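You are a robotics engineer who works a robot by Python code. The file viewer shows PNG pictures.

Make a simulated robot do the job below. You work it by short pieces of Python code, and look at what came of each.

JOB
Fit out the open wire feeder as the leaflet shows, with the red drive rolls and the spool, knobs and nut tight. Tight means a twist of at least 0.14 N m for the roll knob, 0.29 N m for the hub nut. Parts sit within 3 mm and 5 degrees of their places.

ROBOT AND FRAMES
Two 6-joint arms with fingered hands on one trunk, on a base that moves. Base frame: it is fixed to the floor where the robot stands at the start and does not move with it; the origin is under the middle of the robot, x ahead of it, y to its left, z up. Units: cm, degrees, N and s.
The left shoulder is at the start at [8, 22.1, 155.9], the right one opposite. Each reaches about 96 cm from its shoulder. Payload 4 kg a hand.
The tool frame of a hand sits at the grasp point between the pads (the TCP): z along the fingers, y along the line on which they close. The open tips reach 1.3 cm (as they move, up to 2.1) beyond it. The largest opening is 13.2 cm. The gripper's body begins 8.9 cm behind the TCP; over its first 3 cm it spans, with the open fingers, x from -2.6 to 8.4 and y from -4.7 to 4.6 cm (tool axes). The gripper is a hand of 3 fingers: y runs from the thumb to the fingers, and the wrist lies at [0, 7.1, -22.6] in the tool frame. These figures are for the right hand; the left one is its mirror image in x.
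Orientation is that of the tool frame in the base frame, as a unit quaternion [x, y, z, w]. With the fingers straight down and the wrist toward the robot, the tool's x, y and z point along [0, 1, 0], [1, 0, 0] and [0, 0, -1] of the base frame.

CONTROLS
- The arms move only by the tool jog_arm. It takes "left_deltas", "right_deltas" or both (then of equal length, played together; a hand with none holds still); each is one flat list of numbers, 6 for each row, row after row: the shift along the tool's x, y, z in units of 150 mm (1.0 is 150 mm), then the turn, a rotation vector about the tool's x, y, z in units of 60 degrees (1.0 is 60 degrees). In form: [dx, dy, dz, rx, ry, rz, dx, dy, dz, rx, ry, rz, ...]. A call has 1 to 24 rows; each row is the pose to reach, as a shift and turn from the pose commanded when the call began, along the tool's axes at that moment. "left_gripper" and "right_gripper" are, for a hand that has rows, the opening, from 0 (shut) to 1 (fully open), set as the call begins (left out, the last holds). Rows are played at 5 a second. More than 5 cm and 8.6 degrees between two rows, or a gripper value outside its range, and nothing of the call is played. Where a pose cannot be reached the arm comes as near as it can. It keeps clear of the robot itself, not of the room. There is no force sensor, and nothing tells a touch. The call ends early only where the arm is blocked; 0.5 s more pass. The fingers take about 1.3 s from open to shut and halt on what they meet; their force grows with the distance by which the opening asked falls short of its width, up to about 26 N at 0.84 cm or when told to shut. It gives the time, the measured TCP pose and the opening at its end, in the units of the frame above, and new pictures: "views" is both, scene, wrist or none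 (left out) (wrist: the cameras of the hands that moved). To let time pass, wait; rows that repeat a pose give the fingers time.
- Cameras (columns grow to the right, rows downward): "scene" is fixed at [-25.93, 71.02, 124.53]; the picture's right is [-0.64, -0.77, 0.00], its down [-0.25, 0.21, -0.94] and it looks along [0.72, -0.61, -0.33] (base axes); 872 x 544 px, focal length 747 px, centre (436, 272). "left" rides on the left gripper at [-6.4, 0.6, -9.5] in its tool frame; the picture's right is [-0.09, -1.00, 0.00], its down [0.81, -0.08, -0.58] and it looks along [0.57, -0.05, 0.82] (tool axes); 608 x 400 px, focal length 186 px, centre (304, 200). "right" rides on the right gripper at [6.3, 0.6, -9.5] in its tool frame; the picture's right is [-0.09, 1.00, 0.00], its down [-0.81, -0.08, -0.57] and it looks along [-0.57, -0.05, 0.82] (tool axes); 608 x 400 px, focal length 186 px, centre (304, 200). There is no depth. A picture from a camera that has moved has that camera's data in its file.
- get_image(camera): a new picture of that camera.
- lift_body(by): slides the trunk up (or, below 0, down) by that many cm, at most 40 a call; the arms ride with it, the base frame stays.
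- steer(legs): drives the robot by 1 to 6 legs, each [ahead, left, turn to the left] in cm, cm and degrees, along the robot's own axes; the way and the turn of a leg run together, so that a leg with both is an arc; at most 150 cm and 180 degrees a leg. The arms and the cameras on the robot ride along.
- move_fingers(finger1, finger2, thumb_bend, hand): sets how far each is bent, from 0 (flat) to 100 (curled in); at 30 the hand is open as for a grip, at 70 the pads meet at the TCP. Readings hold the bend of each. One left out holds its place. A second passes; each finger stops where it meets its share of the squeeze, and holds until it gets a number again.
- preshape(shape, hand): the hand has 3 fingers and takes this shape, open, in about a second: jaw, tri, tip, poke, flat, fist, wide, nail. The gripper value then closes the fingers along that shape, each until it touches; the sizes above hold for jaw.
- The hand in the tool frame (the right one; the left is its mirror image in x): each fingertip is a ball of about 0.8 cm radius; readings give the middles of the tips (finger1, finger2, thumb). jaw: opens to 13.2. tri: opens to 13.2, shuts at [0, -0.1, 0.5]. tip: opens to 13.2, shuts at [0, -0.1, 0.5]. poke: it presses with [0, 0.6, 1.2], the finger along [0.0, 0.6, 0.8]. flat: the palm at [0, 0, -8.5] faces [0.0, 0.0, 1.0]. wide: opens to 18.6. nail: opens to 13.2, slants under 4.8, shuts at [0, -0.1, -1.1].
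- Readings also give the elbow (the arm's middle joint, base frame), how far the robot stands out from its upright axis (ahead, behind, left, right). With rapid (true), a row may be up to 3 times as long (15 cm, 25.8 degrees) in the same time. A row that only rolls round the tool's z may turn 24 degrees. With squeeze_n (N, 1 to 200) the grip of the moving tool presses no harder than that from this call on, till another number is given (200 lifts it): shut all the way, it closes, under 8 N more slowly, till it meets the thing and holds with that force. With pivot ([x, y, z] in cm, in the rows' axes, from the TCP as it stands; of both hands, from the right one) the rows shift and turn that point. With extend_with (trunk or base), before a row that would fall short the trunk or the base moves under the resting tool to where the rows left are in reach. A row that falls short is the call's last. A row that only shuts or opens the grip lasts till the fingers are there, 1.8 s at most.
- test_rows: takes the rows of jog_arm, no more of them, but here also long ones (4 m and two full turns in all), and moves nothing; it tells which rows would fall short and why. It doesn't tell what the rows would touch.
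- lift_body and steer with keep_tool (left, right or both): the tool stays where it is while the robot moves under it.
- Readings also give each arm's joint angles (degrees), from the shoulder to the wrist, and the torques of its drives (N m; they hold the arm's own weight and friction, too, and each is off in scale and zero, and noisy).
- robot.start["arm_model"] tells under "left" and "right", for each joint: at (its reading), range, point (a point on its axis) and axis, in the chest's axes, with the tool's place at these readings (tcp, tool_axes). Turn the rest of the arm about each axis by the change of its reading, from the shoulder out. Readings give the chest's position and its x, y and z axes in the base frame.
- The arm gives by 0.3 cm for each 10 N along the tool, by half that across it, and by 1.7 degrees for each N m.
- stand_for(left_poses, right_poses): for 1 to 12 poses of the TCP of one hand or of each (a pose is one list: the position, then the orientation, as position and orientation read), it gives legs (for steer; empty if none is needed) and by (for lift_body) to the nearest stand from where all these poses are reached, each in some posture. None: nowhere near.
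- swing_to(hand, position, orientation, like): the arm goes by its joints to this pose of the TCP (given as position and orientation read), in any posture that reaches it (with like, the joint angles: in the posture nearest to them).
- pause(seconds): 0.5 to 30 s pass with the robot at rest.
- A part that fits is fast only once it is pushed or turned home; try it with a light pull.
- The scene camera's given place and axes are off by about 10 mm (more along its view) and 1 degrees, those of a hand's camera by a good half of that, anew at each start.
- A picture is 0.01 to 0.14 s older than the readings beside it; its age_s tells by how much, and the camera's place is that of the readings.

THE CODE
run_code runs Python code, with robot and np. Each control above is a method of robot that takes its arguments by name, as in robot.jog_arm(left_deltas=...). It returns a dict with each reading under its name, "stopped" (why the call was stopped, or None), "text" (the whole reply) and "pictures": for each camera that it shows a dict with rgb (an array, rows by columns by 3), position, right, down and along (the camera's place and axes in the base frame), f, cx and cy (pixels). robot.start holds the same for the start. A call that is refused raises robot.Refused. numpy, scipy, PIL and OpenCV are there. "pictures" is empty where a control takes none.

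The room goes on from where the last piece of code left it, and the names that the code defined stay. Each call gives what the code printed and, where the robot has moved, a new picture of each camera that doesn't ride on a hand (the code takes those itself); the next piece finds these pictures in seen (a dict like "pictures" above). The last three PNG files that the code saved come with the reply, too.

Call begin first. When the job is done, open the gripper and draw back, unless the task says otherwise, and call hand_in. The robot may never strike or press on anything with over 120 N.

Request:
begin()

```text
The code runs in /workdir/runs/start0.
t: 0.0
left_position: [56.87, 39.94, 94.34]
left_orientation: [0.707, 0.707, -0.001, -0.001]
left_gripper_width: 13.17
left_shape: jaw
left_bend: [30.0, 30.0, 30.0]
left_fingertips: [[-1.14, 7.41, 0.47], [1.23, 7.43, 0.42], [-0.06, -7.5, 0.4]]
left_joint angles: [17.7, 37.6, 0.0, 39.3, -12.4, -115.0, -19.1]
left_joint torques: [-1.89, 19.1, -1.37, 10.72, -0.17, -0.41, 0.35]
left_elbow: [32.8, 29.97, 128.63]
right_position: [43.42, -64.14, 94.25]
right_orientation: [0.707, 0.707, -0.001, -0.001]
right_gripper_width: 13.19
right_shape: jaw
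right_bend: [30.0, 30.0, 30.0]
right_fingertips: [[1.18, 7.38, 0.47], [-1.21, 7.47, 0.51], [0.02, -7.48, 0.42]]
right_joint angles: [44.8, 41.5, 0.0, 32.0, -27.6, -102.6, -43.8]
right_joint torques: [-0.22, 19.75, -1.1, 6.27, -0.42, -0.08, -0.1]
right_elbow: [27.65, -41.62, 130.34]
trunk travel left (down, up): [-81.1, 2.9]
robot x, y, heading: [-0.22, 0.17, -0.1]
stands out: [70.2, 29.0, 44.7, 69.5]
chest position: [0.56, -0.12, 155.74]
chest axes: [[1.0, 0.0, -0.003], [0.0, 1.0, 0.0007], [0.003, -0.0007, 1.0]]
at 0 s; pictures: scene
```

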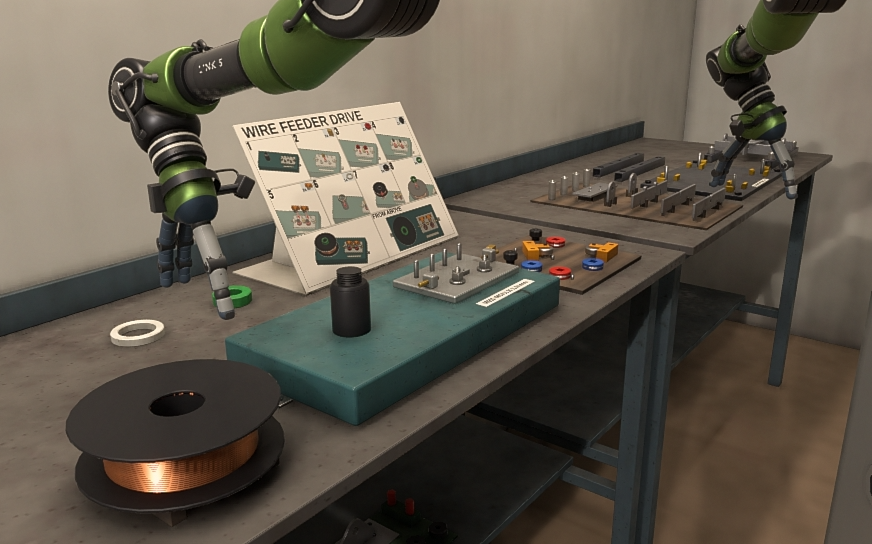

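```python
import numpy as np, json, os
from PIL import Image
print(robot.start.keys())
print(robot.start['arm_model'])
print([m for m in dir(robot) if not m.startswith('_')])
import time
for c in ['left','right']:
    r=robot.get_image(camera=c)
    p=r['pictures'][c]
    print({k:v for k,v in p.items() if k!='rgb'})
    Image.fromarray(p['rgb']).resize((1216,800),Image.LANCZOS).save(c+'.png')
p=robot.start['pictures']['scene']
print({k:v for k,v in p.items() if k!='rgb'})
Image.fromarray(p['rgb']).crop((220,90,480,300)).resize((1300,1050),Image.LANCZOS).save('leaf.png')
```

```text
dict_keys(['stopped', 'text', 't', 'left_position', 'left_orientation', 'left_gripper_width', 'left_shape', 'left_bend', 'left_fingertips', 'left_joint angles', 'left_joint torques', 'left_elbow', 'right_position', 'right_orientation', 'right_gripper_width', 'right_shape', 'right_bend', 'right_fingertips', 'right_joint angles', 'right_joint torques', 'right_elbow', 'trunk travel left (down, up)', 'robot x, y, heading', 'stands out', 'chest position', 'chest axes', 'pictures', 'arm_model'])
{'left': {'at': [17.74, 37.62, 0.0, 39.34, -12.45, -114.96, -19.13], 'range': [[-107.0, 107.0], [-66.0, 124.0], [0.0, 0.0], [2.0, 147.0], [-164.0, 164.0], [-115.0, 115.0], [-172.0, 172.0]], 'point': [[7.49, 22.2, 10.38], [7.53, 22.19, 0.02], [14.09, 24.28, -8.87], [32.27, 30.06, -27.29], [41.63, 33.05, -33.43], [63.23, 39.95, -38.62], [58.75, 39.94, -44.01]], 'axis': [[-0.003, 0.0007, 1.0], [0.3048, -0.9524, 0.0016], [0.0, 0.0, 0.0], [0.3048, -0.9524, 0.0016], [-0.9285, -0.2967, 0.223], [0.2519, -0.945, -0.2085], [0.639, 0.0006, 0.7692]], 'slides': [False, False, False, False, False, False, False], 'tcp': [56.27, 39.93, -61.22], 'tool_axes': [[0.0002, 1.0, -0.001], [1.0, -0.0002, 0.0049], [0.0049, -0.001,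 -1.0]]}, 'right': {'at': [44.83, 41.49, 0.0, 31.96, -27.58, -102.56, -43.82], 'range': [[-107.0, 107.0], [-66.0, 124.0], [0.0, 0.0], [2.0, 147.0], [-164.0, 164.0], [-115.0, 115.0], [-172.0, 172.0]], 'point': [[7.49, -21.97, 10.41], [7.53, -21.98, 0.05], [12.84, -27.24, -8.36], [27.24, -41.51, -25.45], [33.93, -48.15, -32.18], [49.76, -63.87, -38.75], [45.29, -63.88, -44.13]], 'axis': [[0.003, -0.0007, -1.0], [-0.705, -0.7092, -0.0017], [0.0, 0.0, 0.0], [-0.705, -0.7092, -0.0017], [0.6807, -0.676, -0.2823], [-0.5327, -0.7213, 0.4427], [-0.6389, -0.0004, -0.7693]], 'slides': [False, False, False, False, False, False, False], 'tcp': [42.8, -63.88, -61.34], 'tool_axes': [[0.0001, 1.0, -0.0005], [1.0, -0.0001, 0.005], [0.005, -0.0005, -1.0]]}}
['Refused', 'start']
{'position': array([ 57.46,  33.58, 103.7 ]), 'right': array([-0.9956, -0.0931,  0.0016]), 'down': array([-0.0752,  0.8144,  0.5753]), 'along': array([-0.0549,  0.5728, -0.8179]), 'f': 186.3, 'cx': 304.0, 'cy': 200.0, 'age_s': 0.045}
{'position': array([ 43.95, -57.79, 103.58]), 'right': array([ 0.9957, -0.0929, -0.0016]), 'down': array([-0.075 , -0.8148,  0.5749]), 'along': array([-0.0547, -0.5722, -0.8182]), 'f': 186.3, 'cx': 304.0, 'cy': 200.0, 'age_s': 0.032}
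{'position': array([-25.93,  71.02, 124.53]), 'right': array([-0.6416, -0.7671,  0.    ]), 'down': array([-0.2537,  0.2122, -0.9437]), 'along': array([ 0.7239, -0.6055, -0.3308]), 'f': 747.3, 'cx': 436.0, 'cy': 272.0, 'age_s': 0.024}
at 0 s; pictures: left.png, right.png, leaf.png
```

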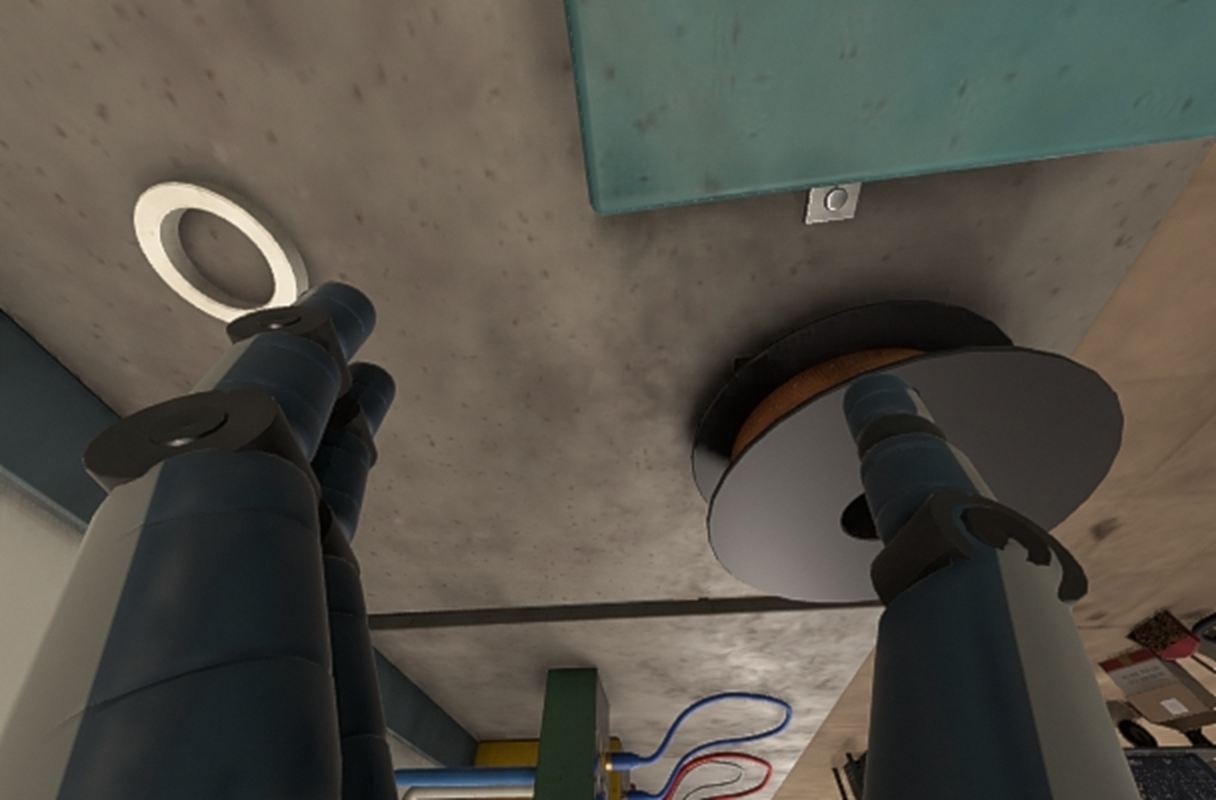

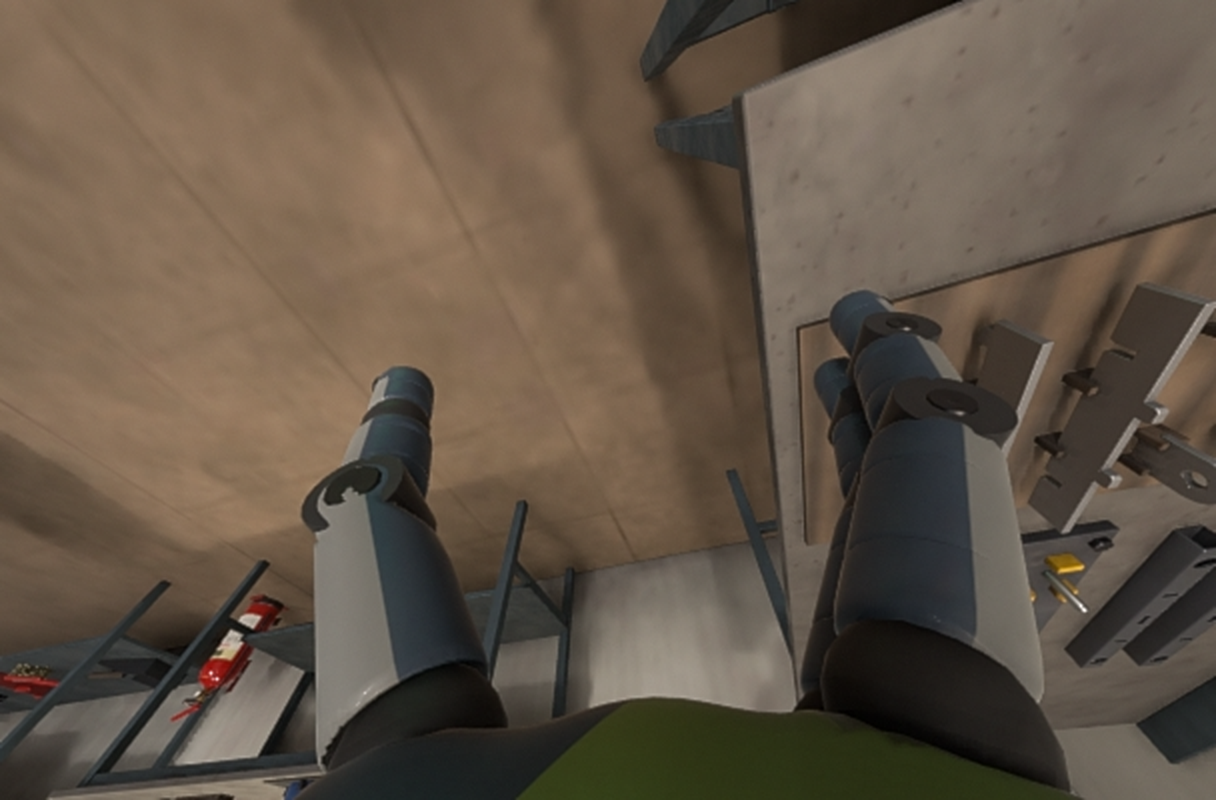

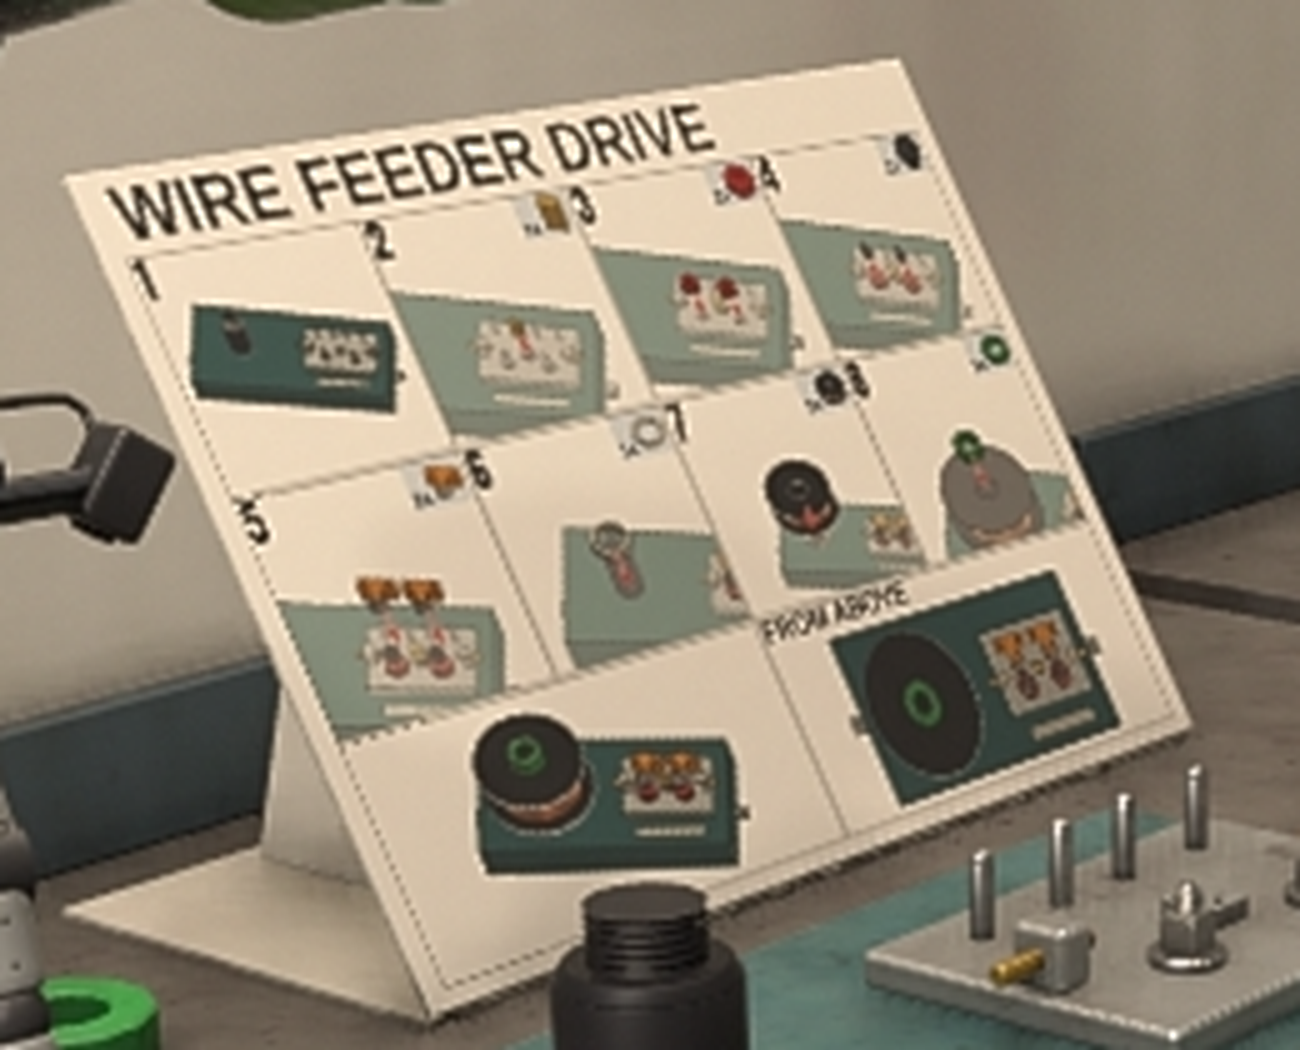

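```python
lib = r'''
import numpy as np, cv2, time, pickle
from PIL import Image, ImageDraw
from scipy.spatial.transform import Rotation as Rot
np.set_printoptions(precision=2, suppress=True, linewidth=150)
def ray(p,u,v):
    d=np.array(p['along'])+np.array(p['right'])*(u-p['cx'])/p['f']+np.array(p['down'])*(v-p['cy'])/p['f']
    return np.array(p['position'],float), d/np.linalg.norm(d)
def onz(p,u,v,z):
    o,d=ray(p,u,v); return o+d*(z-o[2])/d[2]
def proj(p,X):
    X=np.asarray(X,float)-np.array(p['position'])
    w=X@np.array(p['along'])
    return np.stack([p['cx']+p['f']*(X@np.array(p['right']))/w, p['cy']+p['f']*(X@np.array(p['down']))/w],-1)
def tri(obs):
    A=np.zeros((3,3)); b=np.zeros(3)
    rs=[ray(*o) for o in obs]
    for o,d in rs:
        M=np.eye(3)-np.outer(d,d); A+=M; b+=M@o
    X=np.linalg.solve(A,b)
    return X,[round(float(np.linalg.norm(np.cross(X-o,d))),3) for o,d in rs]
def save(p,name,box=None,s=2,grid=0):
    rgb=p['rgb'] if isinstance(p,dict) else p
    im=Image.fromarray(rgb)
    if box is None: box=(0,0,im.width,im.height)
    box=tuple(int(b) for b in box)
    im=im.crop(box); im=im.resize((int(im.width*s),int(im.height*s)),Image.BICUBIC)
    if grid:
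        d=ImageDraw.Draw(im)
        for x in range((box[0]//grid+1)*grid,box[2],grid):
            d.line([((x-box[0])*s,0),((x-box[0])*s,10)],fill=(255,255,0)); d.text(((x-box[0])*s+2,10),str(x),fill=(255,255,0))
        for y in range((box[1]//grid+1)*grid,box[3],grid):
            d.line([(0,(y-box[1])*s),(10,(y-box[1])*s)],fill=(255,255,0)); d.text((12,(y-box[1])*s-4),str(y),fill=(255,255,0))
    im.save(name); return im
'''
open('lib0.py','w').write(lib); exec(lib)
S0=robot.start['pictures']['scene']
L0=robot.get_image(camera='left')['pictures']['left']
r=robot.get_image(camera='left'); print(r.keys()); print(r['text'])
print('ring',tri([(S0,137,330),(L0,109,124)]))
print('corner',tri([(S0,227,338),(L0,298,104)]))
for n,uv in dict(spool=(177,403),edge1=(260,544),edge2=(683,254),green=(232,298),red1=(555,242),red2=(560,272),lf1=(305,293),lf2=(458,235),fr=(357,425)).items():
    print(n,onz(S0,*uv,80))
save(S0,'a.png',(380,200,660,330),5)
```

```text
dict_keys(['stopped', 'text', 'taken', 'pictures'])
taken
ring (array([79.11, 40.54, 80.76]), [0.474, 0.474])
corner (array([57.63, 35.95, 85.32]), [0.222, 0.222])
spool [54.99 43.88 80.  ]
edge1 [25.76 48.06 80.  ]
edge2 [ 48.94 -53.89  80.  ]
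green [83.08 23.42 80.  ]
red1 [ 70.14 -40.9   80.  ]
red2 [ 57.19 -27.62  80.  ]
lf1 [77.41 13.06 80.  ]
lf2 [ 86.55 -29.08  80.  ]
fr [36.94 30.15 80.  ]
at 0 s; pictures: a.png
```

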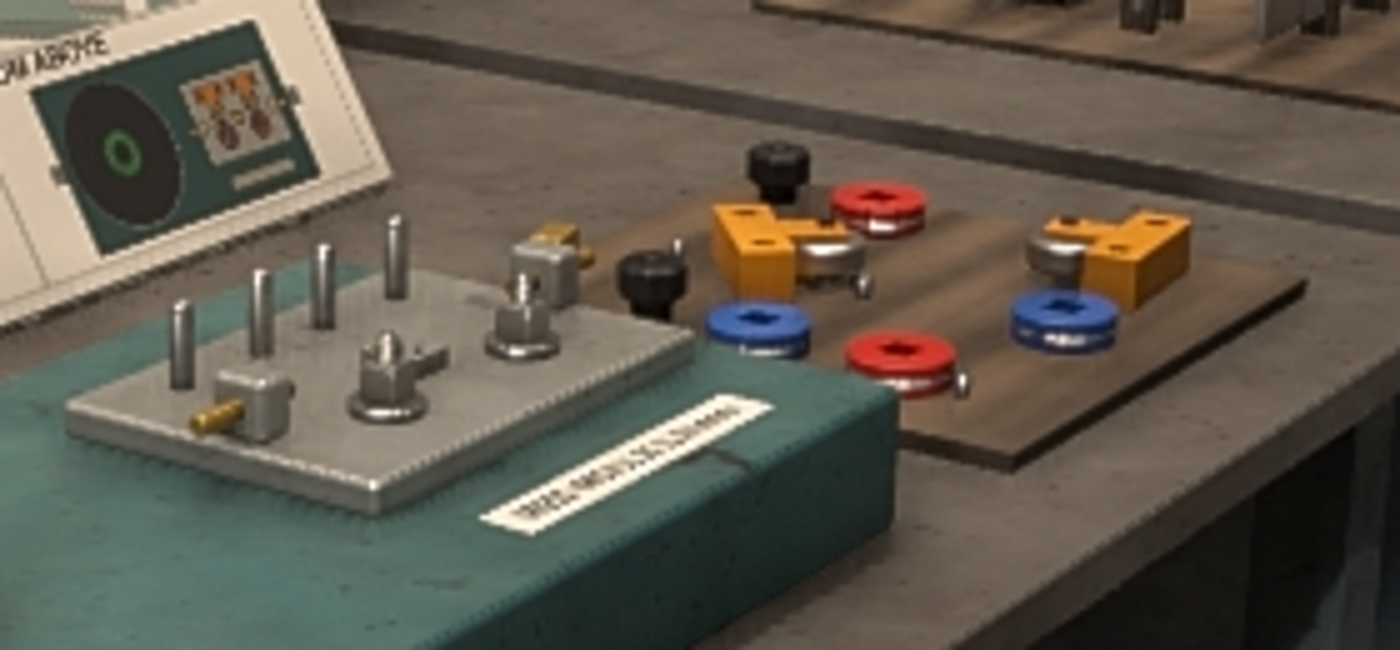

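```python
lib1 = r'''
ST={'r':robot.start}
CMD={}
def meas(h):
    r=ST['r']; return np.array(r[h+'_position'],float), Rot.from_quat(r[h+'_orientation'])
def sync(h): CMD[h]=meas(h)
def upd(r):
    if 'left_position' in r: ST['r']=r
    if r.get('stopped'): print('STOPPED:',r['stopped'])
    return r
R0=Rot.from_matrix(np.array([[0,1,0],[1,0,0],[0,0,-1]]).T)
def Rz(a): return Rot.from_euler('z',a,degrees=True)
def down(yaw): return Rz(yaw)*R0     # yaw = heading of the tool's y (thumb -> fingers)
def yawof(R):
    y=R.apply([0,1,0]); return np.degrees(np.arctan2(y[1],y[0]))
def mkrows(h,wps,step=4.0,astep=7.5):
    p0,Rr=CMD[h]; out=[]
    for p,R in wps:
        p=np.array(p,float); rv=(Rr.inv()*R).as_rotvec()
        n=max(1,int(np.ceil(max(np.linalg.norm(p-p0)/step,np.degrees(np.linalg.norm(rv))/astep)-1e-6)))
        for i in range(1,n+1): out.append((p0+(p-p0)*i/n,Rr*Rot.from_rotvec(rv*i/n)))
        p0,Rr=p,R
    return out
def flat(h,poses):
    p0,Rr=CMD[h]; rows=[]; prev=np.zeros(3)
    for p,R in poses:
        rv=(Rr.inv()*R).as_rotvec(); a=np.linalg.norm(rv)
        if a>1e-6:
            alt=rv*(1-2*np.pi/a)
            if np.linalg.norm(alt-prev)<np.linalg.norm(rv-prev): rv=alt
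        prev=rv
        rows+=list(Rr.inv().apply(p-p0)/15.0)+list(np.degrees(rv)/60.0)
    return [float(x) for x in rows]
def play(h,poses,grip=None,sq=None,chunk=20,**kw):
    r=None
    for i in range(0,len(poses),chunk):
        ps=poses[i:i+chunk]; a={h+'_deltas':flat(h,ps)}
        if i==0:
            if grip is not None: a[h+'_gripper']=float(grip)
            if sq is not None: a['squeeze_n']=sq
        r=upd(robot.jog_arm(**a,**kw))
        if r['stopped']:
            print(r['text'][:600]); sync(h); return r
        CMD[h]=(np.array(ps[-1][0],float),ps[-1][1])
    return r
def show(h):
    p,R=meas(h); pc,Rc=CMD[h]; r=ST['r']
    print(h,'t',r['t'],'pos',p,'yaw %.1f'%yawof(R),'err',p-pc,'rot',np.degrees((R*Rc.inv()).as_rotvec()),'w',r[h+'_gripper_width'],'q',r[h+'_joint angles'])
def go(h,p=None,R=None,step=4.0,astep=7.5,grip=None,sq=None,hold=0,quiet=False,**kw):
    if p is None: p=CMD[h][0]
    if R is None: R=CMD[h][1]
    ps=mkrows(h,[(p,R)],step,astep); ps+= [ps[-1]]*hold
    r=play(h,ps,grip,sq,**kw)
    if not quiet: show(h)
    return r
def rel(h,d,**kw): return go(h,CMD[h][0]+np.array(d,float),**kw)
def test(h,wps):
    ps=mkrows(h,wps,30,40)
    return robot.test_rows(**{h+'_deltas':flat(h,ps)})['text']
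PICS={}
def snap(h,name=None):
    p=robot.get_image(camera=h)['pictures'][h]
    p=dict(p); p['st']={k:v for k,v in ST['r'].items() if k!='pictures' and k!='arm_model'}; p['cam']=h; p['cmd']=CMD.get(h)
    if name: PICS[name]=p
    return p
AM=robot.start['arm_model']
def fk(h,q,all=False):
    m=AM[h]; T=np.eye(4); pts=[]
    for i in range(7):
        ax=np.array(m['axis'][i]); pt=np.array(m['point'][i])
        pts.append(T[:3,:3]@pt+T[:3,3])
        if np.linalg.norm(ax)<0.5: continue
        Rm=Rot.from_rotvec(ax/np.linalg.norm(ax)*np.radians(q[i]-m['at'][i])).as_matrix()
        M=np.eye(4); M[:3,:3]=Rm; M[:3,3]=pt-Rm@pt; T=T@M
    p=T[:3,:3]@np.array(m['tcp'])+T[:3,3]; Rm=T[:3,:3]@np.array(m['tool_axes']).T
    C=np.array(ST['r']['chest axes']).T; c=np.array(ST['r']['chest position'])
    if all: return C@p+c,Rot.from_matrix(C@Rm),[C@x+c for x in pts]
    return C@p+c,Rot.from_matrix(C@Rm)
from scipy.optimize import least_squares
IDX=[0,1,3,4,5,6]
def ik(h,p,R,q0,dz=0,dxy=(0,0)):
    m=AM[h]; lo=np.array([m['range'][i][0] for i in IDX]); hi=np.array([m['range'][i][1] for i in IDX])
    p=np.array(p,float)-np.array([dxy[0],dxy[1],dz])
    def f(x):
        q=np.zeros(7); q[IDX]=x; pp,RR=fk(h,q)
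        return np.r_[pp-p,20*(RR*R.inv()).as_rotvec()]
    x0=np.clip(np.array(q0,float)[IDX],lo+0.01,hi-0.01)
    s=least_squares(f,x0,bounds=(lo,hi),max_nfev=40)
    q=np.zeros(7); q[IDX]=s.x
    return q,np.linalg.norm(s.fun)
def qnow(h): return np.array(ST['r'][h+'_joint angles'],float)
'''
open('lib1.py','w').write(lib1); exec(lib1)
sync('left');sync('right')
for h in CMD: print(fk(h,qnow(h))[0],meas(h)[0])
for n,uv in dict(c1=(227,338),c2=(357,393),c3=(559,278),hubbase=(351,329)).items():
    print(n,onz(S0,*uv,85.3))
for n,uv in dict(sh1=(457.5,281),sh2=(484.5,269),pin1=(416,277),pin4=(459,259)).items():
    print(n,onz(S0,*uv,86.5))
for h,p in [('right',(60,-8,92)),('right',(60,-35,85)),('left',(55,22,98))]:
    print(h,p)
    q,e=ik(h,p,down(0),qnow(h)); qs=q.copy()
    for sg in (1,-1):
        q=qs.copy()
        for y in range(0,271,30):
            q,e=ik(h,p,down(sg*y),q); print(sg*y,q.round(0),round(e,2))
            if e>3: break
```

```text
[56.61 39.79 94.35] [56.87 39.94 94.34]
[ 43.21 -63.96  94.26] [ 43.42 -64.14  94.25]
c1 [57.52 35.76 85.3 ]
c2 [34.96 31.27 85.3 ]
c3 [ 45.52 -13.62  85.3 ]
hubbase [49.8  22.12 85.3 ]
sh1 [52.14  1.55 86.5 ]
sh2 [53.53 -5.29 86.5 ]
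pin1 [57.48  5.19 86.5 ]
pin4 [59.78 -5.53 86.5 ]
right (60, -8, 92)
0 [-13.  50.   0.  12.   9. -99.  12.] 0.81
30 [-17.  50.   0.  12.  -9. -99. -12.] 0.81
60 [-20.  46.   0.  19. -25. -97. -36.] 0.0
90 [-22.  53.   0.   2. -38. -79. -53.] 1.54
120 [-23.  52.   0.   2. -46. -66. -73.] 3.66
0 [-13.  50.   0.  12.   9. -99.  12.] 0.81
-30 [-10.  53.   0.   5.  25. -90.  33.] 0.0
-60 [ -8.  53.   0.   2.  38. -79.  53.] 1.57
-90 [ -7.  52.   0.   2.  46. -66.  73.] 3.7
right (60, -35, 85)
0 [ 12.  45.   0.  12.  -8. -89. -10.] 3.53
0 [ 12.  45.   0.  12.  -8. -89. -10.] 3.53
left (55, 22, 98)
0 [  -0.   52.    0.   13.    0. -115.    0.] 4.99
0 [  -0.   52.    0.   13.    0. -115.    0.] 4.99
at 0 s; pictures: none, as the robot has not moved
```

```python
def onplane(p,u,v,P,n):
    o,d=ray(p,u,v); return o+d*((np.array(P)-o)@n)/(d@n)
BL=onz(S0,305,293,80); BR=onz(S0,458,235,80)
e=(BL-BR)/np.linalg.norm(BL-BR)
TL=onplane(S0,233,125,BL,e); TR=onplane(S0,401,102,BR,e)
print(BL,BR,TL,TR,np.linalg.norm(TL-BL),np.linalg.norm(BL-BR))
def yawmap(h,p,dzs,dxy=(0,0),yaws=range(-180,181,15)):
    sg=1 if h=='right' else -1
    for dz in dzs:
        s=''
        for y in yaws:
            q,e=ik(h,p,down(y),[0,40,0,40,-0.4*y*sg*(1-abs(y)/200),-80,-0.9*y*sg],dz,dxy)
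            s+='#' if e<0.1 else '.'
            if y%90==0: s=s[:-1]+('O' if e<0.1 else '|')
        print(h,p,dz,s)
yawmap('right',(53,-2,89),[0,-5,-10,-15,-20,-30])
yawmap('right',(63,-35,82),[-5,-10,-15,-20,-30])
yawmap('left',(50,22,95),[0,-5,-10,-15,-20])
```

```text
[77.41 13.06 80.  ] [ 86.55 -29.08  80.  ] [ 92.3   16.29 106.43] [101.36 -25.87 106.32] 30.504377088312737 43.123404200137955
right (53, -2, 89) 0 |.####O#####O#####O#####O
right (53, -2, 89) -5 |.####O#####|....#O#####O
right (53, -2, 89) -10 |.####O###..|.....O#####O
right (53, -2, 89) -15 |..###O##...|.....|#####O
right (53, -2, 89) -20 |..###O#....|.....|.####O
right (53, -2, 89) -30 |..###O.....|.....|..###O
right (63, -35, 82) -5 O####.|.....|.....O####.|
right (63, -35, 82) -10 O#####O.....|...##O####.|
right (63, -35, 82) -15 O#####O###..|.####O####.|
right (63, -35, 82) -20 O#####O#....|..###O####.|
right (63, -35, 82) -30 O#####|.....|....#O####.|
left (50, 22, 95) 0 |#####O##...|...##O#####|
left (50, 22, 95) -5 |#####O#....|....#O#####|
left (50, 22, 95) -10 |#####O.....|.....O#####|
left (50, 22, 95) -15 |#####|.....|.....|#####|
left (50, 22, 95) -20 |#####|.....|.....|#####|
at 0 s; pictures: none, as the robot has not moved
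```

```python
print(test('left',[((52,38,97),down(60)),((52,36,106),down(110))]))
print(test('right',[((45,-55,97),down(-45)),((55,-35,101),down(-100))]))
```

```text
left hand would fall short: row 1, 2, 3, 4 (row 1: joint 5 at its end (1 is at the shoulder); short by 2.8 cm and 27.0 degrees; another posture of the arm reaches the last pose; with extend_with the robot looks for a place from which the rows are in reach)
left fingertips at the last pose, as now bent (base frame): [[50.4, 43.3, 105.6], [48.1, 42.5, 105.5], [54.3, 28.9, 105.7]]
right hand would fall short: row 1, 2, 3, 4 (row 1: joint 5 at its end (1 is at the shoulder); short by 0.8 cm and 3.0 degrees; another posture of the arm reaches the last pose; with extend_with the robot looks for a place from which the rows are in reach)
right fingertips at the last pose, as now bent (base frame): [[54.7, -42.3, 100.6], [52.3, -41.8, 100.6], [56.1, -27.4, 100.7]]
at 0 s; pictures: scene
```

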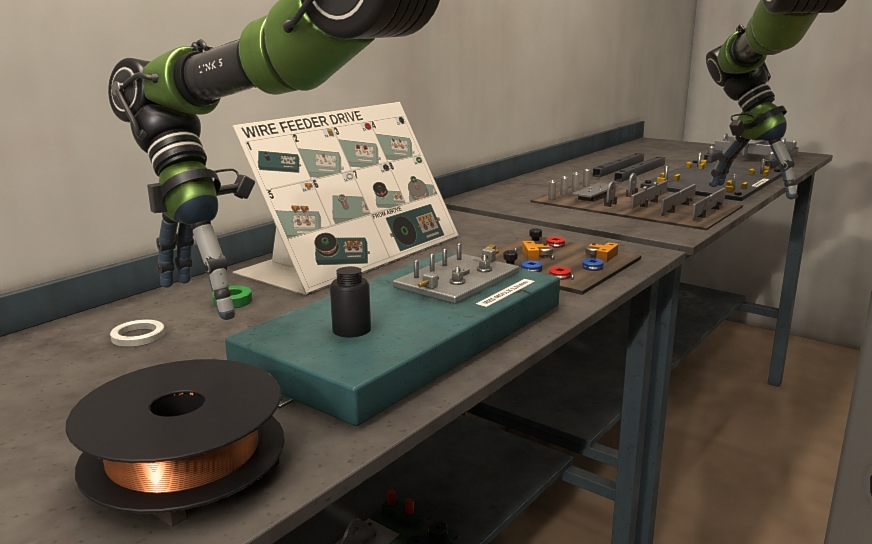

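```python
lib2 = r'''
def chk(h,poses,q=None,dz=0):
    q=qnow(h) if q is None else q; worst=0; mg=1e9; m=AM[h]
    for p,R in poses:
        q,e=ik(h,p,R,q,dz); worst=max(worst,e)
        mg=min(mg,min(min(q[i]-m['range'][i][0],m['range'][i][1]-q[i]) for i in IDX))
    return round(worst,2),round(mg,1),q.round(0)
def seedq(h,R):
    y=yawof(R); sg=1 if h=='right' else -1
    return [0,40,0,40,-0.4*y*sg*(1-abs(y)/200),-80,-0.9*y*sg]
def jplan(h,p,R,seed=None,verbose=True):
    q0,e0=ik(h,*CMD[h],qnow(h))
    q1,e=ik(h,p,R,seedq(h,R) if seed is None else seed)
    if e>0.1: print('IK FAIL',e,q1); return None
    N=120; P=[fk(h,q0+(q1-q0)*i/N) for i in range(N+1)]
    dp=CMD[h][0]-P[0][0]
    P=[(a+dp*(1-i/N),b) for i,(a,b) in enumerate(P)]
    out=[]; last=CMD[h]
    for i in range(1,N+1):
        if i==N or np.linalg.norm(P[i+1][0]-last[0])>3.5 or np.degrees((P[i+1][1]*last[1].inv()).magnitude())>7.2:
            out.append(P[i]); last=P[i]
    out[-1]=(np.array(p,float),R)
    if verbose:
        print(h,'q1',q1.round(0),'rows',len(out)); 
        print(np.array([P[i][0] for i in range(0,N+1,15)]).round(0).tolist())
    return out
def jgo(h,p,R,seed=None,zmin=None,**kw):
    ps=jplan(h,p,R,seed)
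    if ps is None: raise Exception('no ik')
    if zmin is not None and min(a[2] for a,b in ps)<zmin: raise Exception('too low')
    r=play(h,ps,**kw); show(h); return r
CAMT={'right':(np.array([6.3,0.6,-9.5]),),'left':(np.array([-6.4,0.6,-9.5]),)}
def camtool(h):
    p=snap(h); t,R=meas(h)
    return R.inv().apply(np.array(p['position'])-t), Rot.from_matrix(R.inv().as_matrix()@np.array([p['right'],p['down'],p['along']]).T)
def campose(h,c,along,right):
    a=np.array(along,float); a/=np.linalg.norm(a); r=np.array(right,float); r=r-a*(r@a); r/=np.linalg.norm(r)
    Rc=Rot.from_matrix(np.array([r,np.cross(a,r),a]).T)
    t,Rt=CT[h]; R=Rc*Rt.inv()
    return np.array(c,float)-R.apply(t),R
def lift(by,**kw):
    r=upd(robot.lift_body(by=by,**kw)); sync('left'); sync('right'); print(r['chest position'],r['trunk travel left (down, up)']); return r
'''
open('lib2.py','w').write(lib2); exec(lib2)
CT={h:camtool(h) for h in CMD}
for h in CT: print(CT[h][0],CT[h][1].as_matrix().T)
pl=jplan('left',(50,36,106),down(115))
pr=jplan('right',(52,-32,101),down(-100))
```

```text
[-6.36  0.56 -9.36] [[-0.09 -1.    0.  ]
 [ 0.81 -0.08 -0.58]
 [ 0.57 -0.05  0.82]]
[ 6.35  0.5  -9.33] [[-0.09  1.   -0.  ]
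 [-0.81 -0.08 -0.57]
 [-0.57 -0.05  0.82]]
left q1 [  28.   11.    0.  101.   42. -108.  102.] rows 19
[[57.0, 40.0, 94.0], [58.0, 41.0, 95.0], [59.0, 42.0, 95.0], [58.0, 43.0, 97.0], [58.0, 43.0, 98.0], [56.0, 42.0, 100.0], [54.0, 41.0, 101.0], [52.0, 39.0, 104.0], [50.0, 36.0, 106.0]]
right q1 [  22.   12.    0.   90.   41. -107.   89.] rows 17
[[43.0, -64.0, 94.0], [48.0, -62.0, 94.0], [51.0, -60.0, 94.0], [53.0, -57.0, 95.0], [55.0, -54.0, 95.0], [55.0, -49.0, 96.0], [55.0, -44.0, 97.0], [54.0, -38.0, 99.0], [52.0, -32.0, 101.0]]
at 0 s; pictures: none, as the robot has not moved
```

```python
play('left',pl); show('left')
play('right',pr); show('right')
save(snap('right','R1'),'r.png'); save(snap('left','L1'),'l.png')
print(ST['r']['text'])
```

```text
left t 5.2 pos [ 49.87  35.83 106.19] yaw 115.0 err [-0.13 -0.17  0.19] rot [ 0.02 -0.11 -0.04] w 13.17 q [27.9, 10.2, 0.0, 101.7, 42.7, -108.3, 102.2]
right t 9.8 pos [ 51.65 -31.82 100.94] yaw -99.8 err [-0.35  0.18 -0.06] rot [0.01 0.11 0.24] w 13.19 q [21.8, 11.4, 0.0, 91.2, 41.2, -107.3, 89.1]
t: 9.8
left_position: [49.77, 36.01, 106.17]
left_orientation: [-0.216, 0.976, -0.001, 0.001]
left_gripper_width: 13.17
left_shape: jaw
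left_bend: [30.0, 30.0, 30.0]
left_fingertips: [[-1.14, 7.41, 0.47], [1.23, 7.43, 0.42], [-0.06, -7.5, 0.4]]
left_joint angles: [27.9, 10.2, 0.0, 101.6, 42.7, -108.3, 102.2]
left_joint torques: [-1.84, 12.27, -1.62, 11.23, 0.72, 0.01, 0.33]
left_elbow: [17.25, 26.97, 119.58]
right_position: [51.65, -31.82, 100.94]
right_orientation: [0.996, -0.085, -0.001, 0.0]
right_gripper_width: 13.19
right_shape: jaw
right_bend: [30.0, 30.0, 30.0]
right_fingertips: [[1.18, 7.38, 0.47], [-1.21, 7.47, 0.51], [0.02, -7.48, 0.42]]
right_joint angles: [21.8, 11.4, 0.0, 91.2, 41.2, -107.3, 89.1]
right_joint torques: [0.26, 11.84, -0.89, 7.43, 0.25, 0.21, -0.03]
right_elbow: [18.22, -26.13, 120.0]
right joints allow a turn about the tool's z of: [80.0, -10.0]
trunk travel left (down, up): [-81.1, 2.9]
robot x, y, heading: [-0.22, 0.17, -0.1]
stands out: [60.4, 29.0, 48.8, 45.0]
chest position: [0.3, -0.0, 155.76]
chest axes: [[1.0, 0.0, -0.0022], [0.0, 1.0, -0.0001], [0.0022, 0.0001, 1.0]]
at 10 s; pictures: scene, r.png, l.png
```

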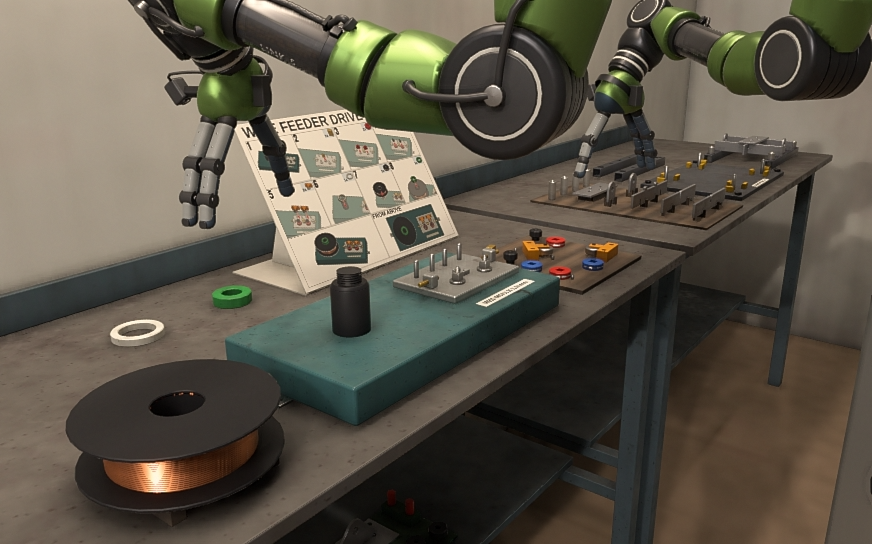

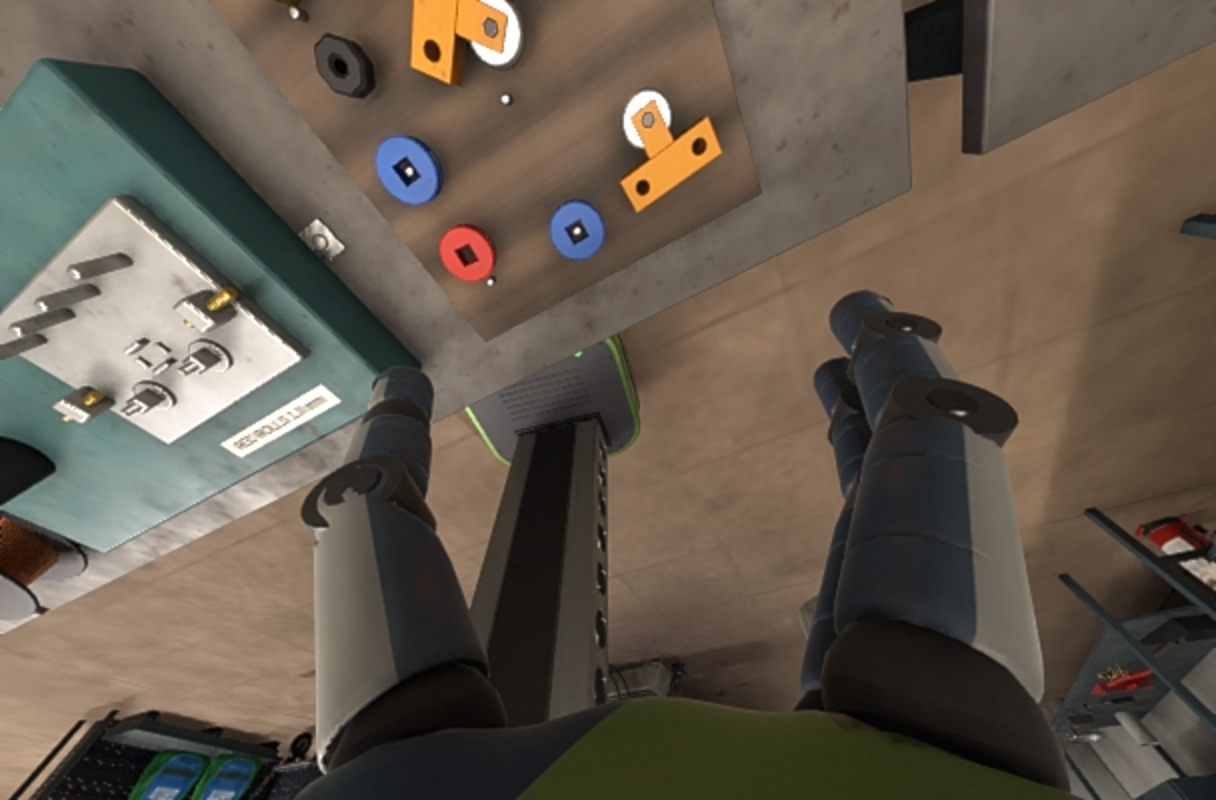

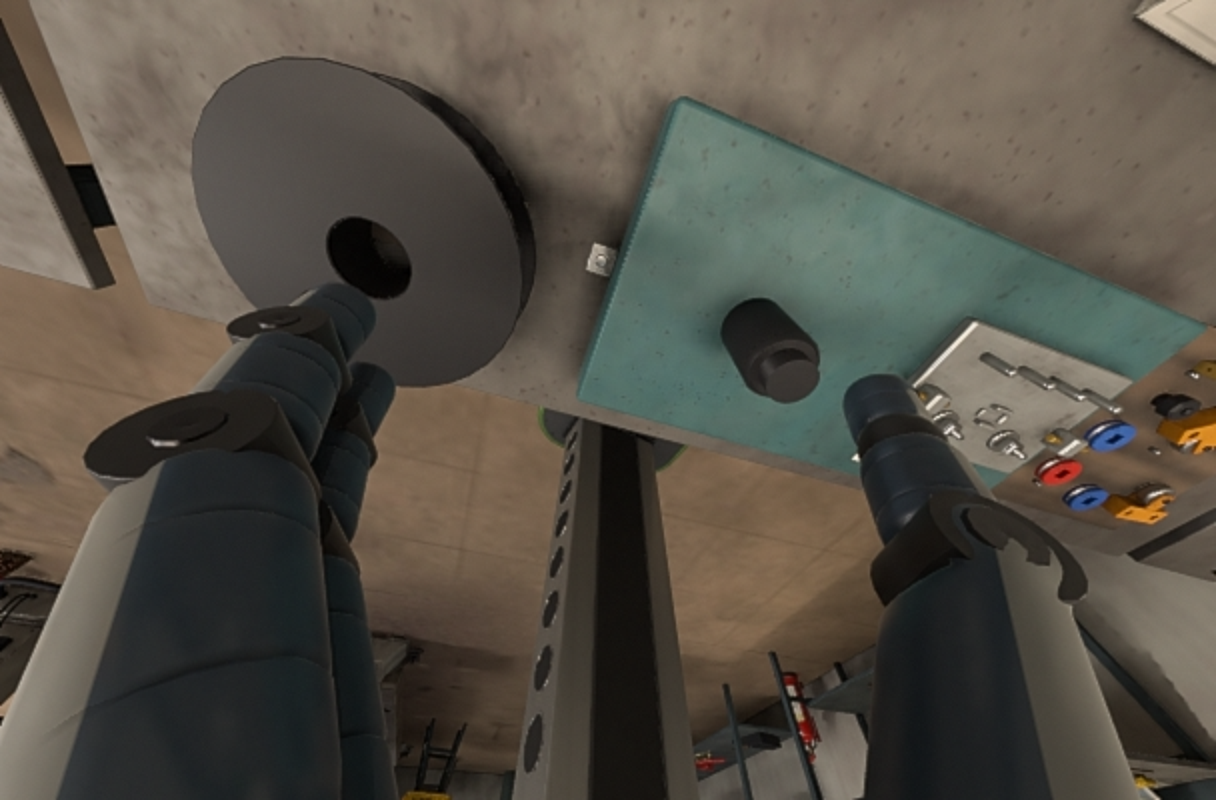

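```python
lu=(BR-BL)/np.linalg.norm(BR-BL); lw=(TL-BL)/np.linalg.norm(TL-BL); ln=np.cross(lu,lw); print(lu,lw,ln)
def leafpose(s,t,d,pitch=0):
    # camera at distance d from the leaflet point, fingers along the normal, pitched further down by pitch
    z=-ln; x=lw; y=np.cross(z,x)
    R=Rot.from_rotvec(-lu*np.radians(pitch))*Rot.from_matrix(np.array([x,y,z]).T)
    c=BL+s*lu+t*lw+d*ln
    return c-R.apply(CT['right'][0]),R
for dz in (-10,-15,-20):
  for s,t in [(6,22),(21,22),(37,22),(6,13),(37,13)]:
    p,R=leafpose(s,t,17)
    q,e=ik('right',p,R,[0,40,0,40,60,-60,30],dz); print(dz,s,t,p,R.apply([0,0,1]),q.round(0),round(e,2))
Rl=Rot.from_euler('y',-35,degrees=True)*down(110)
pl=jplan('left',(58,42,122),Rl,qnow('left'))
```

```text
[ 0.21 -0.98  0.  ] [0.49 0.11 0.87] [-0.85 -0.18  0.5 ]
-10 6 22 [79.72  7.94 97.39] [ 0.85  0.18 -0.5 ] [-19.  34.   0.  49.  63. -39.  37.] 0.0
-10 21 22 [82.9  -6.72 97.39] [ 0.85  0.18 -0.5 ] [ -4.  34.   0.  48.  67. -52.  28.] 0.0
-10 37 22 [ 86.29 -22.36  97.39] [ 0.85  0.18 -0.5 ] [ 11.  53.   0.  12.  77. -61.   4.] 0.1
-10 6 13 [75.33  6.99 89.59] [ 0.85  0.18 -0.5 ] [-20.  29.   0.  43.  76. -35.  21.] 0.0
-10 37 13 [ 81.9  -23.31  89.59] [ 0.85  0.18 -0.5 ] [ 12.  46.   0.  12.  80. -59.  -4.] 0.92
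-15 6 22 [79.72  7.94 97.39] [ 0.85  0.18 -0.5 ] [-19.  32.   0.  60.  54. -44.  50.] 0.0
-15 21 22 [82.9  -6.72 97.39] [ 0.85  0.18 -0.5 ] [ -4.  32.   0.  60.  61. -56.  39.] 0.0
-15 37 22 [ 86.29 -22.36  97.39] [ 0.85  0.18 -0.5 ] [ 11.  43.   0.  41.  68. -67.  24.] 0.0
-15 6 13 [75.33  6.99 89.59] [ 0.85  0.18 -0.5 ] [-20.  25.   0.  58.  62. -39.  39.] 0.0
-15 37 13 [ 81.9  -23.31  89.59] [ 0.85  0.18 -0.5 ] [ 12.  37.   0.  38.  72. -65.  14.] 0.0
-20 6 22 [79.72  7.94 97.39] [ 0.85  0.18 -0.5 ] [-19.  32.   0.  68.  47. -49.  59.] 0.0
-20 21 22 [82.9  -6.72 97.39] [ 0.85  0.18 -0.5 ] [ -4.  32.   0.  68.  57. -61.  48.] 0.0
-20 37 22 [ 86.29 -22.36  97.39] [ 0.85  0.18 -0.5 ] [ 11.  41.   0.  53.  64. -70.  33.] 0.0
-20 6 13 [75.33  6.99 89.59] [ 0.85  0.18 -0.5 ] [-20.  24.   0.  69.  53. -44.  51.] 0.0
-20 37 13 [ 81.9  -23.31  89.59] [ 0.85  0.18 -0.5 ] [ 12.  34.   0.  53.  67. -69.  26.] 0.0
left q1 [  37.   17.    0.  111.   61. -102.   89.] rows 6
[[50.0, 36.0, 106.0], [51.0, 37.0, 108.0], [53.0, 37.0, 109.0], [54.0, 38.0, 111.0], [55.0, 39.0, 113.0], [56.0, 40.0, 115.0], [57.0, 41.0, 118.0], [57.0, 41.0, 120.0], [58.0, 42.0, 122.0]]
at 10 s; pictures: none, as the robot has not moved
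```

```python
play('left',pl); show('left')
p,R=leafpose(24,20,28)
print(p)
jgo('right',p+[0,0,15],R,[0,40,0,40,60,-60,30],zmin=99)
lift(-15)
show('right')
save(snap('right','LF0'),'r.png')
```

```text
left t 12.2 pos [ 57.77  42.21 122.24] yaw 106.6 err [-0.23  0.21  0.24] rot [ 0.03 -0.09  0.06] w 13.17 q [37.8, 16.9, 0.0, 111.7, 61.4, -102.5, 88.8]
[ 73.25 -11.88 101.15]
right q1 [  1.  16.   0.  91.  57. -69.  51.] rows 10
[[52.0, -32.0, 101.0], [56.0, -30.0, 102.0], [59.0, -28.0, 103.0], [62.0, -25.0, 105.0], [65.0, -23.0, 106.0], [68.0, -20.0, 109.0], [70.0, -17.0, 111.0], [72.0, -15.0, 113.0], [73.0, -12.0, 116.0]]
right t 15.0 pos [ 72.83 -11.74 116.32] yaw -77.7 err [-0.42  0.14  0.17] rot [-0.09  0.19  0.05] w 13.19 q [0.9, 14.9, 0.0, 93.5, 56.1, -69.3, 51.7]
[0.35, 0.14, 140.8] [-66.1, 17.9]
right t 17.3 pos [ 72.89 -11.72 101.26] yaw -77.7 err [0. 0. 0.] rot [0. 0. 0.] w 13.19 q [1.0, 14.9, 0.0, 93.5, 56.1, -69.3, 51.7]
at 17 s; pictures: scene, r.png
```

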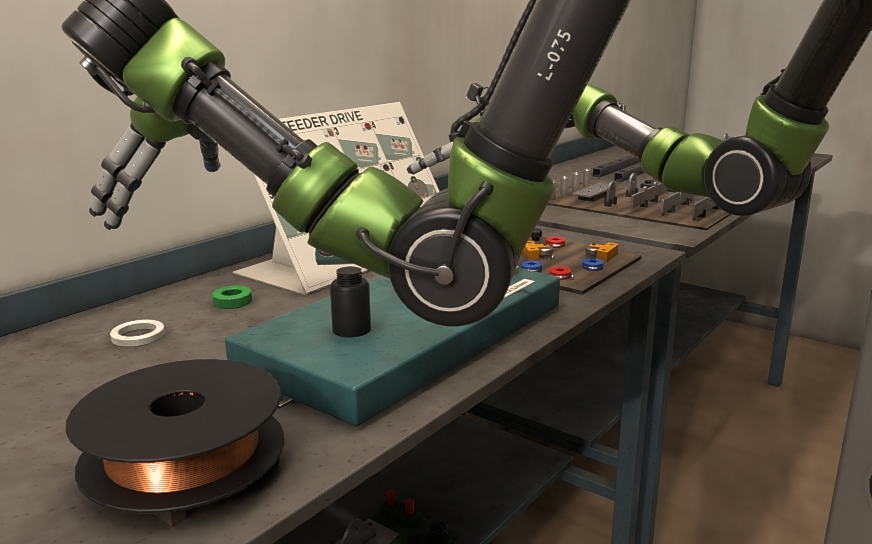

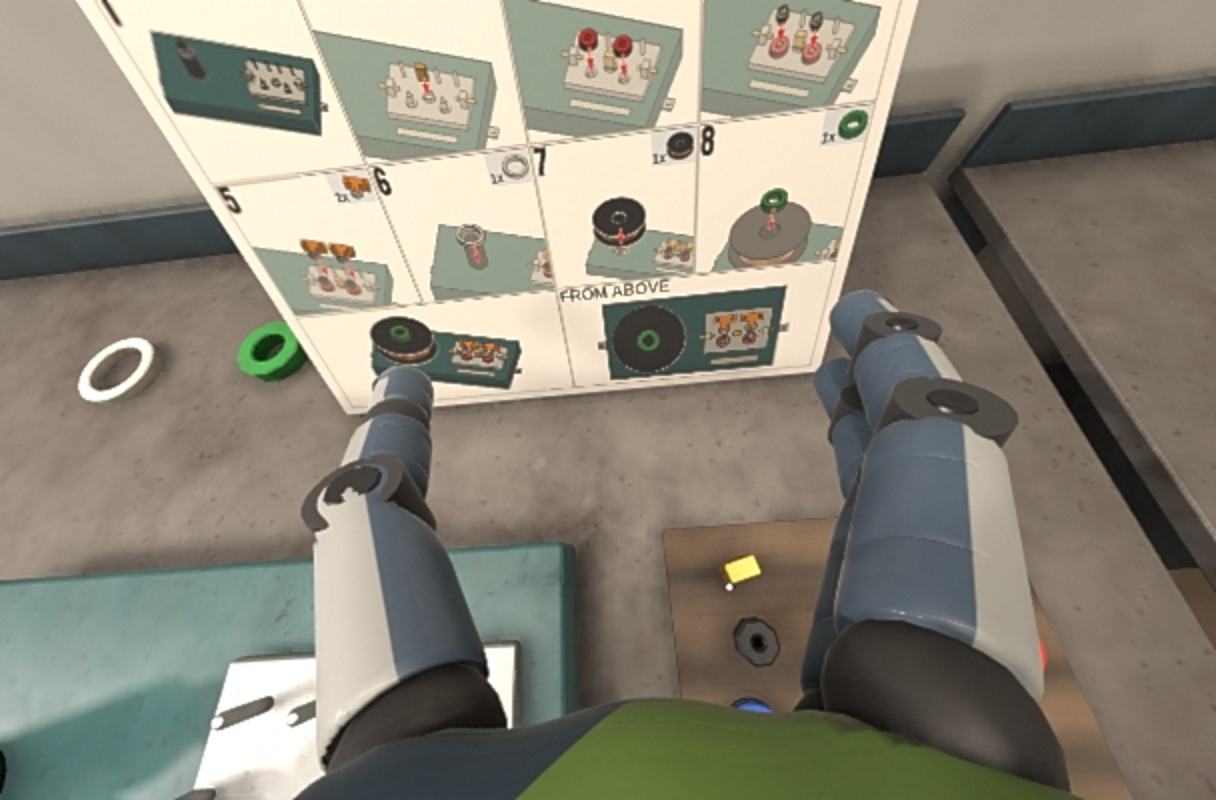

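```python
P=PICS['LF0']
print(tri([(S0,305,293),(P,173.5,207)]), tri([(S0,458,235),(P,410,186)]))
print(onz(P,173.5,207,80),onz(P,410,186,80))
# '7' top-left of panel, '5' etc
print(tri([(S0,220+667/5,90+405/5),(P,534/2,147/2)]))
print(tri([(S0,220+995/5,90+350/5),(P,852/2,125/2)]), 'plane dist', (tri([(S0,220+995/5,90+350/5),(P,852/2,125/2)])[0]-BL)@ln)
print(tri([(S0,220+437/5,90+478/5),(P,356/2,186/2)]), 'plane dist', (tri([(S0,220+437/5,90+478/5),(P,356/2,186/2)])[0]-BL)@ln)
print('green',tri([(S0,232,291),(P,135,174),]),'ring',tri([(L0,109,124),(P,58,185)]))
```

```text
(array([76.17, 14.39, 81.22]), [0.766, 0.766]) (array([ 86.51, -27.99,  80.3 ]), [0.787, 0.787])
[77.1  16.41 80.  ] [ 87.28 -27.59  80.  ]
(array([89.13, -4.66, 97.28]), [0.992, 0.992])
(array([ 93.48, -23.29,  96.31]), [1.1, 1.1]) plane dist 1.222455048720977
(array([86.45,  6.61, 96.48]), [0.811, 0.811]) plane dist 1.7631923105804397
green (array([81.39, 24.48, 82.56]), [0.71, 0.71]) ring (array([77.46, 40.22, 82.95]), [0.028, 0.028])
at 17 s; pictures: none, as the robot has not moved
```

```python
lib3=r'''
def rect(p,O,eu,ev,w,h,ppc):
    us=(np.arange(int(w*ppc))+.5)/ppc; vs=(np.arange(int(h*ppc))+.5)/ppc
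    X=np.array(O,float)+us[None,:,None]*np.array(eu)+vs[:,None,None]*np.array(ev)
    uv=(proj(p,X)-0.5).astype(np.float32)
    return cv2.remap(p['rgb'],uv[...,0],uv[...,1],cv2.INTER_CUBIC)
'''
open('lib3.py','w').write(lib3); exec(lib3)
def leafview(p,s,t,w=13,h=11,ppc=60): return rect(p,BL+0.8*ln+(s-w/2)*lu+(t+h/2)*lw,lu,-lw,w,h,ppc)
ims=[]
for i,s in enumerate([15.5,25.5,35.5]):
    go('right',*leafpose(s,23.5,17),step=3)
    P=snap('right','LP%d'%(i+2))
    save(leafview(P,s,23.5,14,12,75),'p%d.png'%i,s=1)
```

```text
right t 19.3 pos [82.37 -0.96 99.05] yaw -77.9 err [-0.1   0.23  0.36] rot [ 0.16 -0.19 -0.09] w 13.19 q [-10.0, 31.7, 0.0, 63.7, 57.0, -53.0, 45.9]
right t 20.7 pos [ 84.56 -11.05  98.76] yaw -77.7 err [-0.03 -0.09  0.07] rot [ 0.2  -0.19  0.07] w 13.19 q [0.2, 34.2, 0.0, 59.1, 62.4, -60.7, 37.6]
right t 22.7 pos [ 86.53 -20.86  98.74] yaw -77.9 err [-0.18 -0.13  0.05] rot [ 0.16 -0.19 -0.09] w 13.19 q [9.4, 40.8, 0.0, 47.4, 66.6, -66.8, 28.1]
at 23 s; pictures: scene, p0.png, p1.png, p2.png
```

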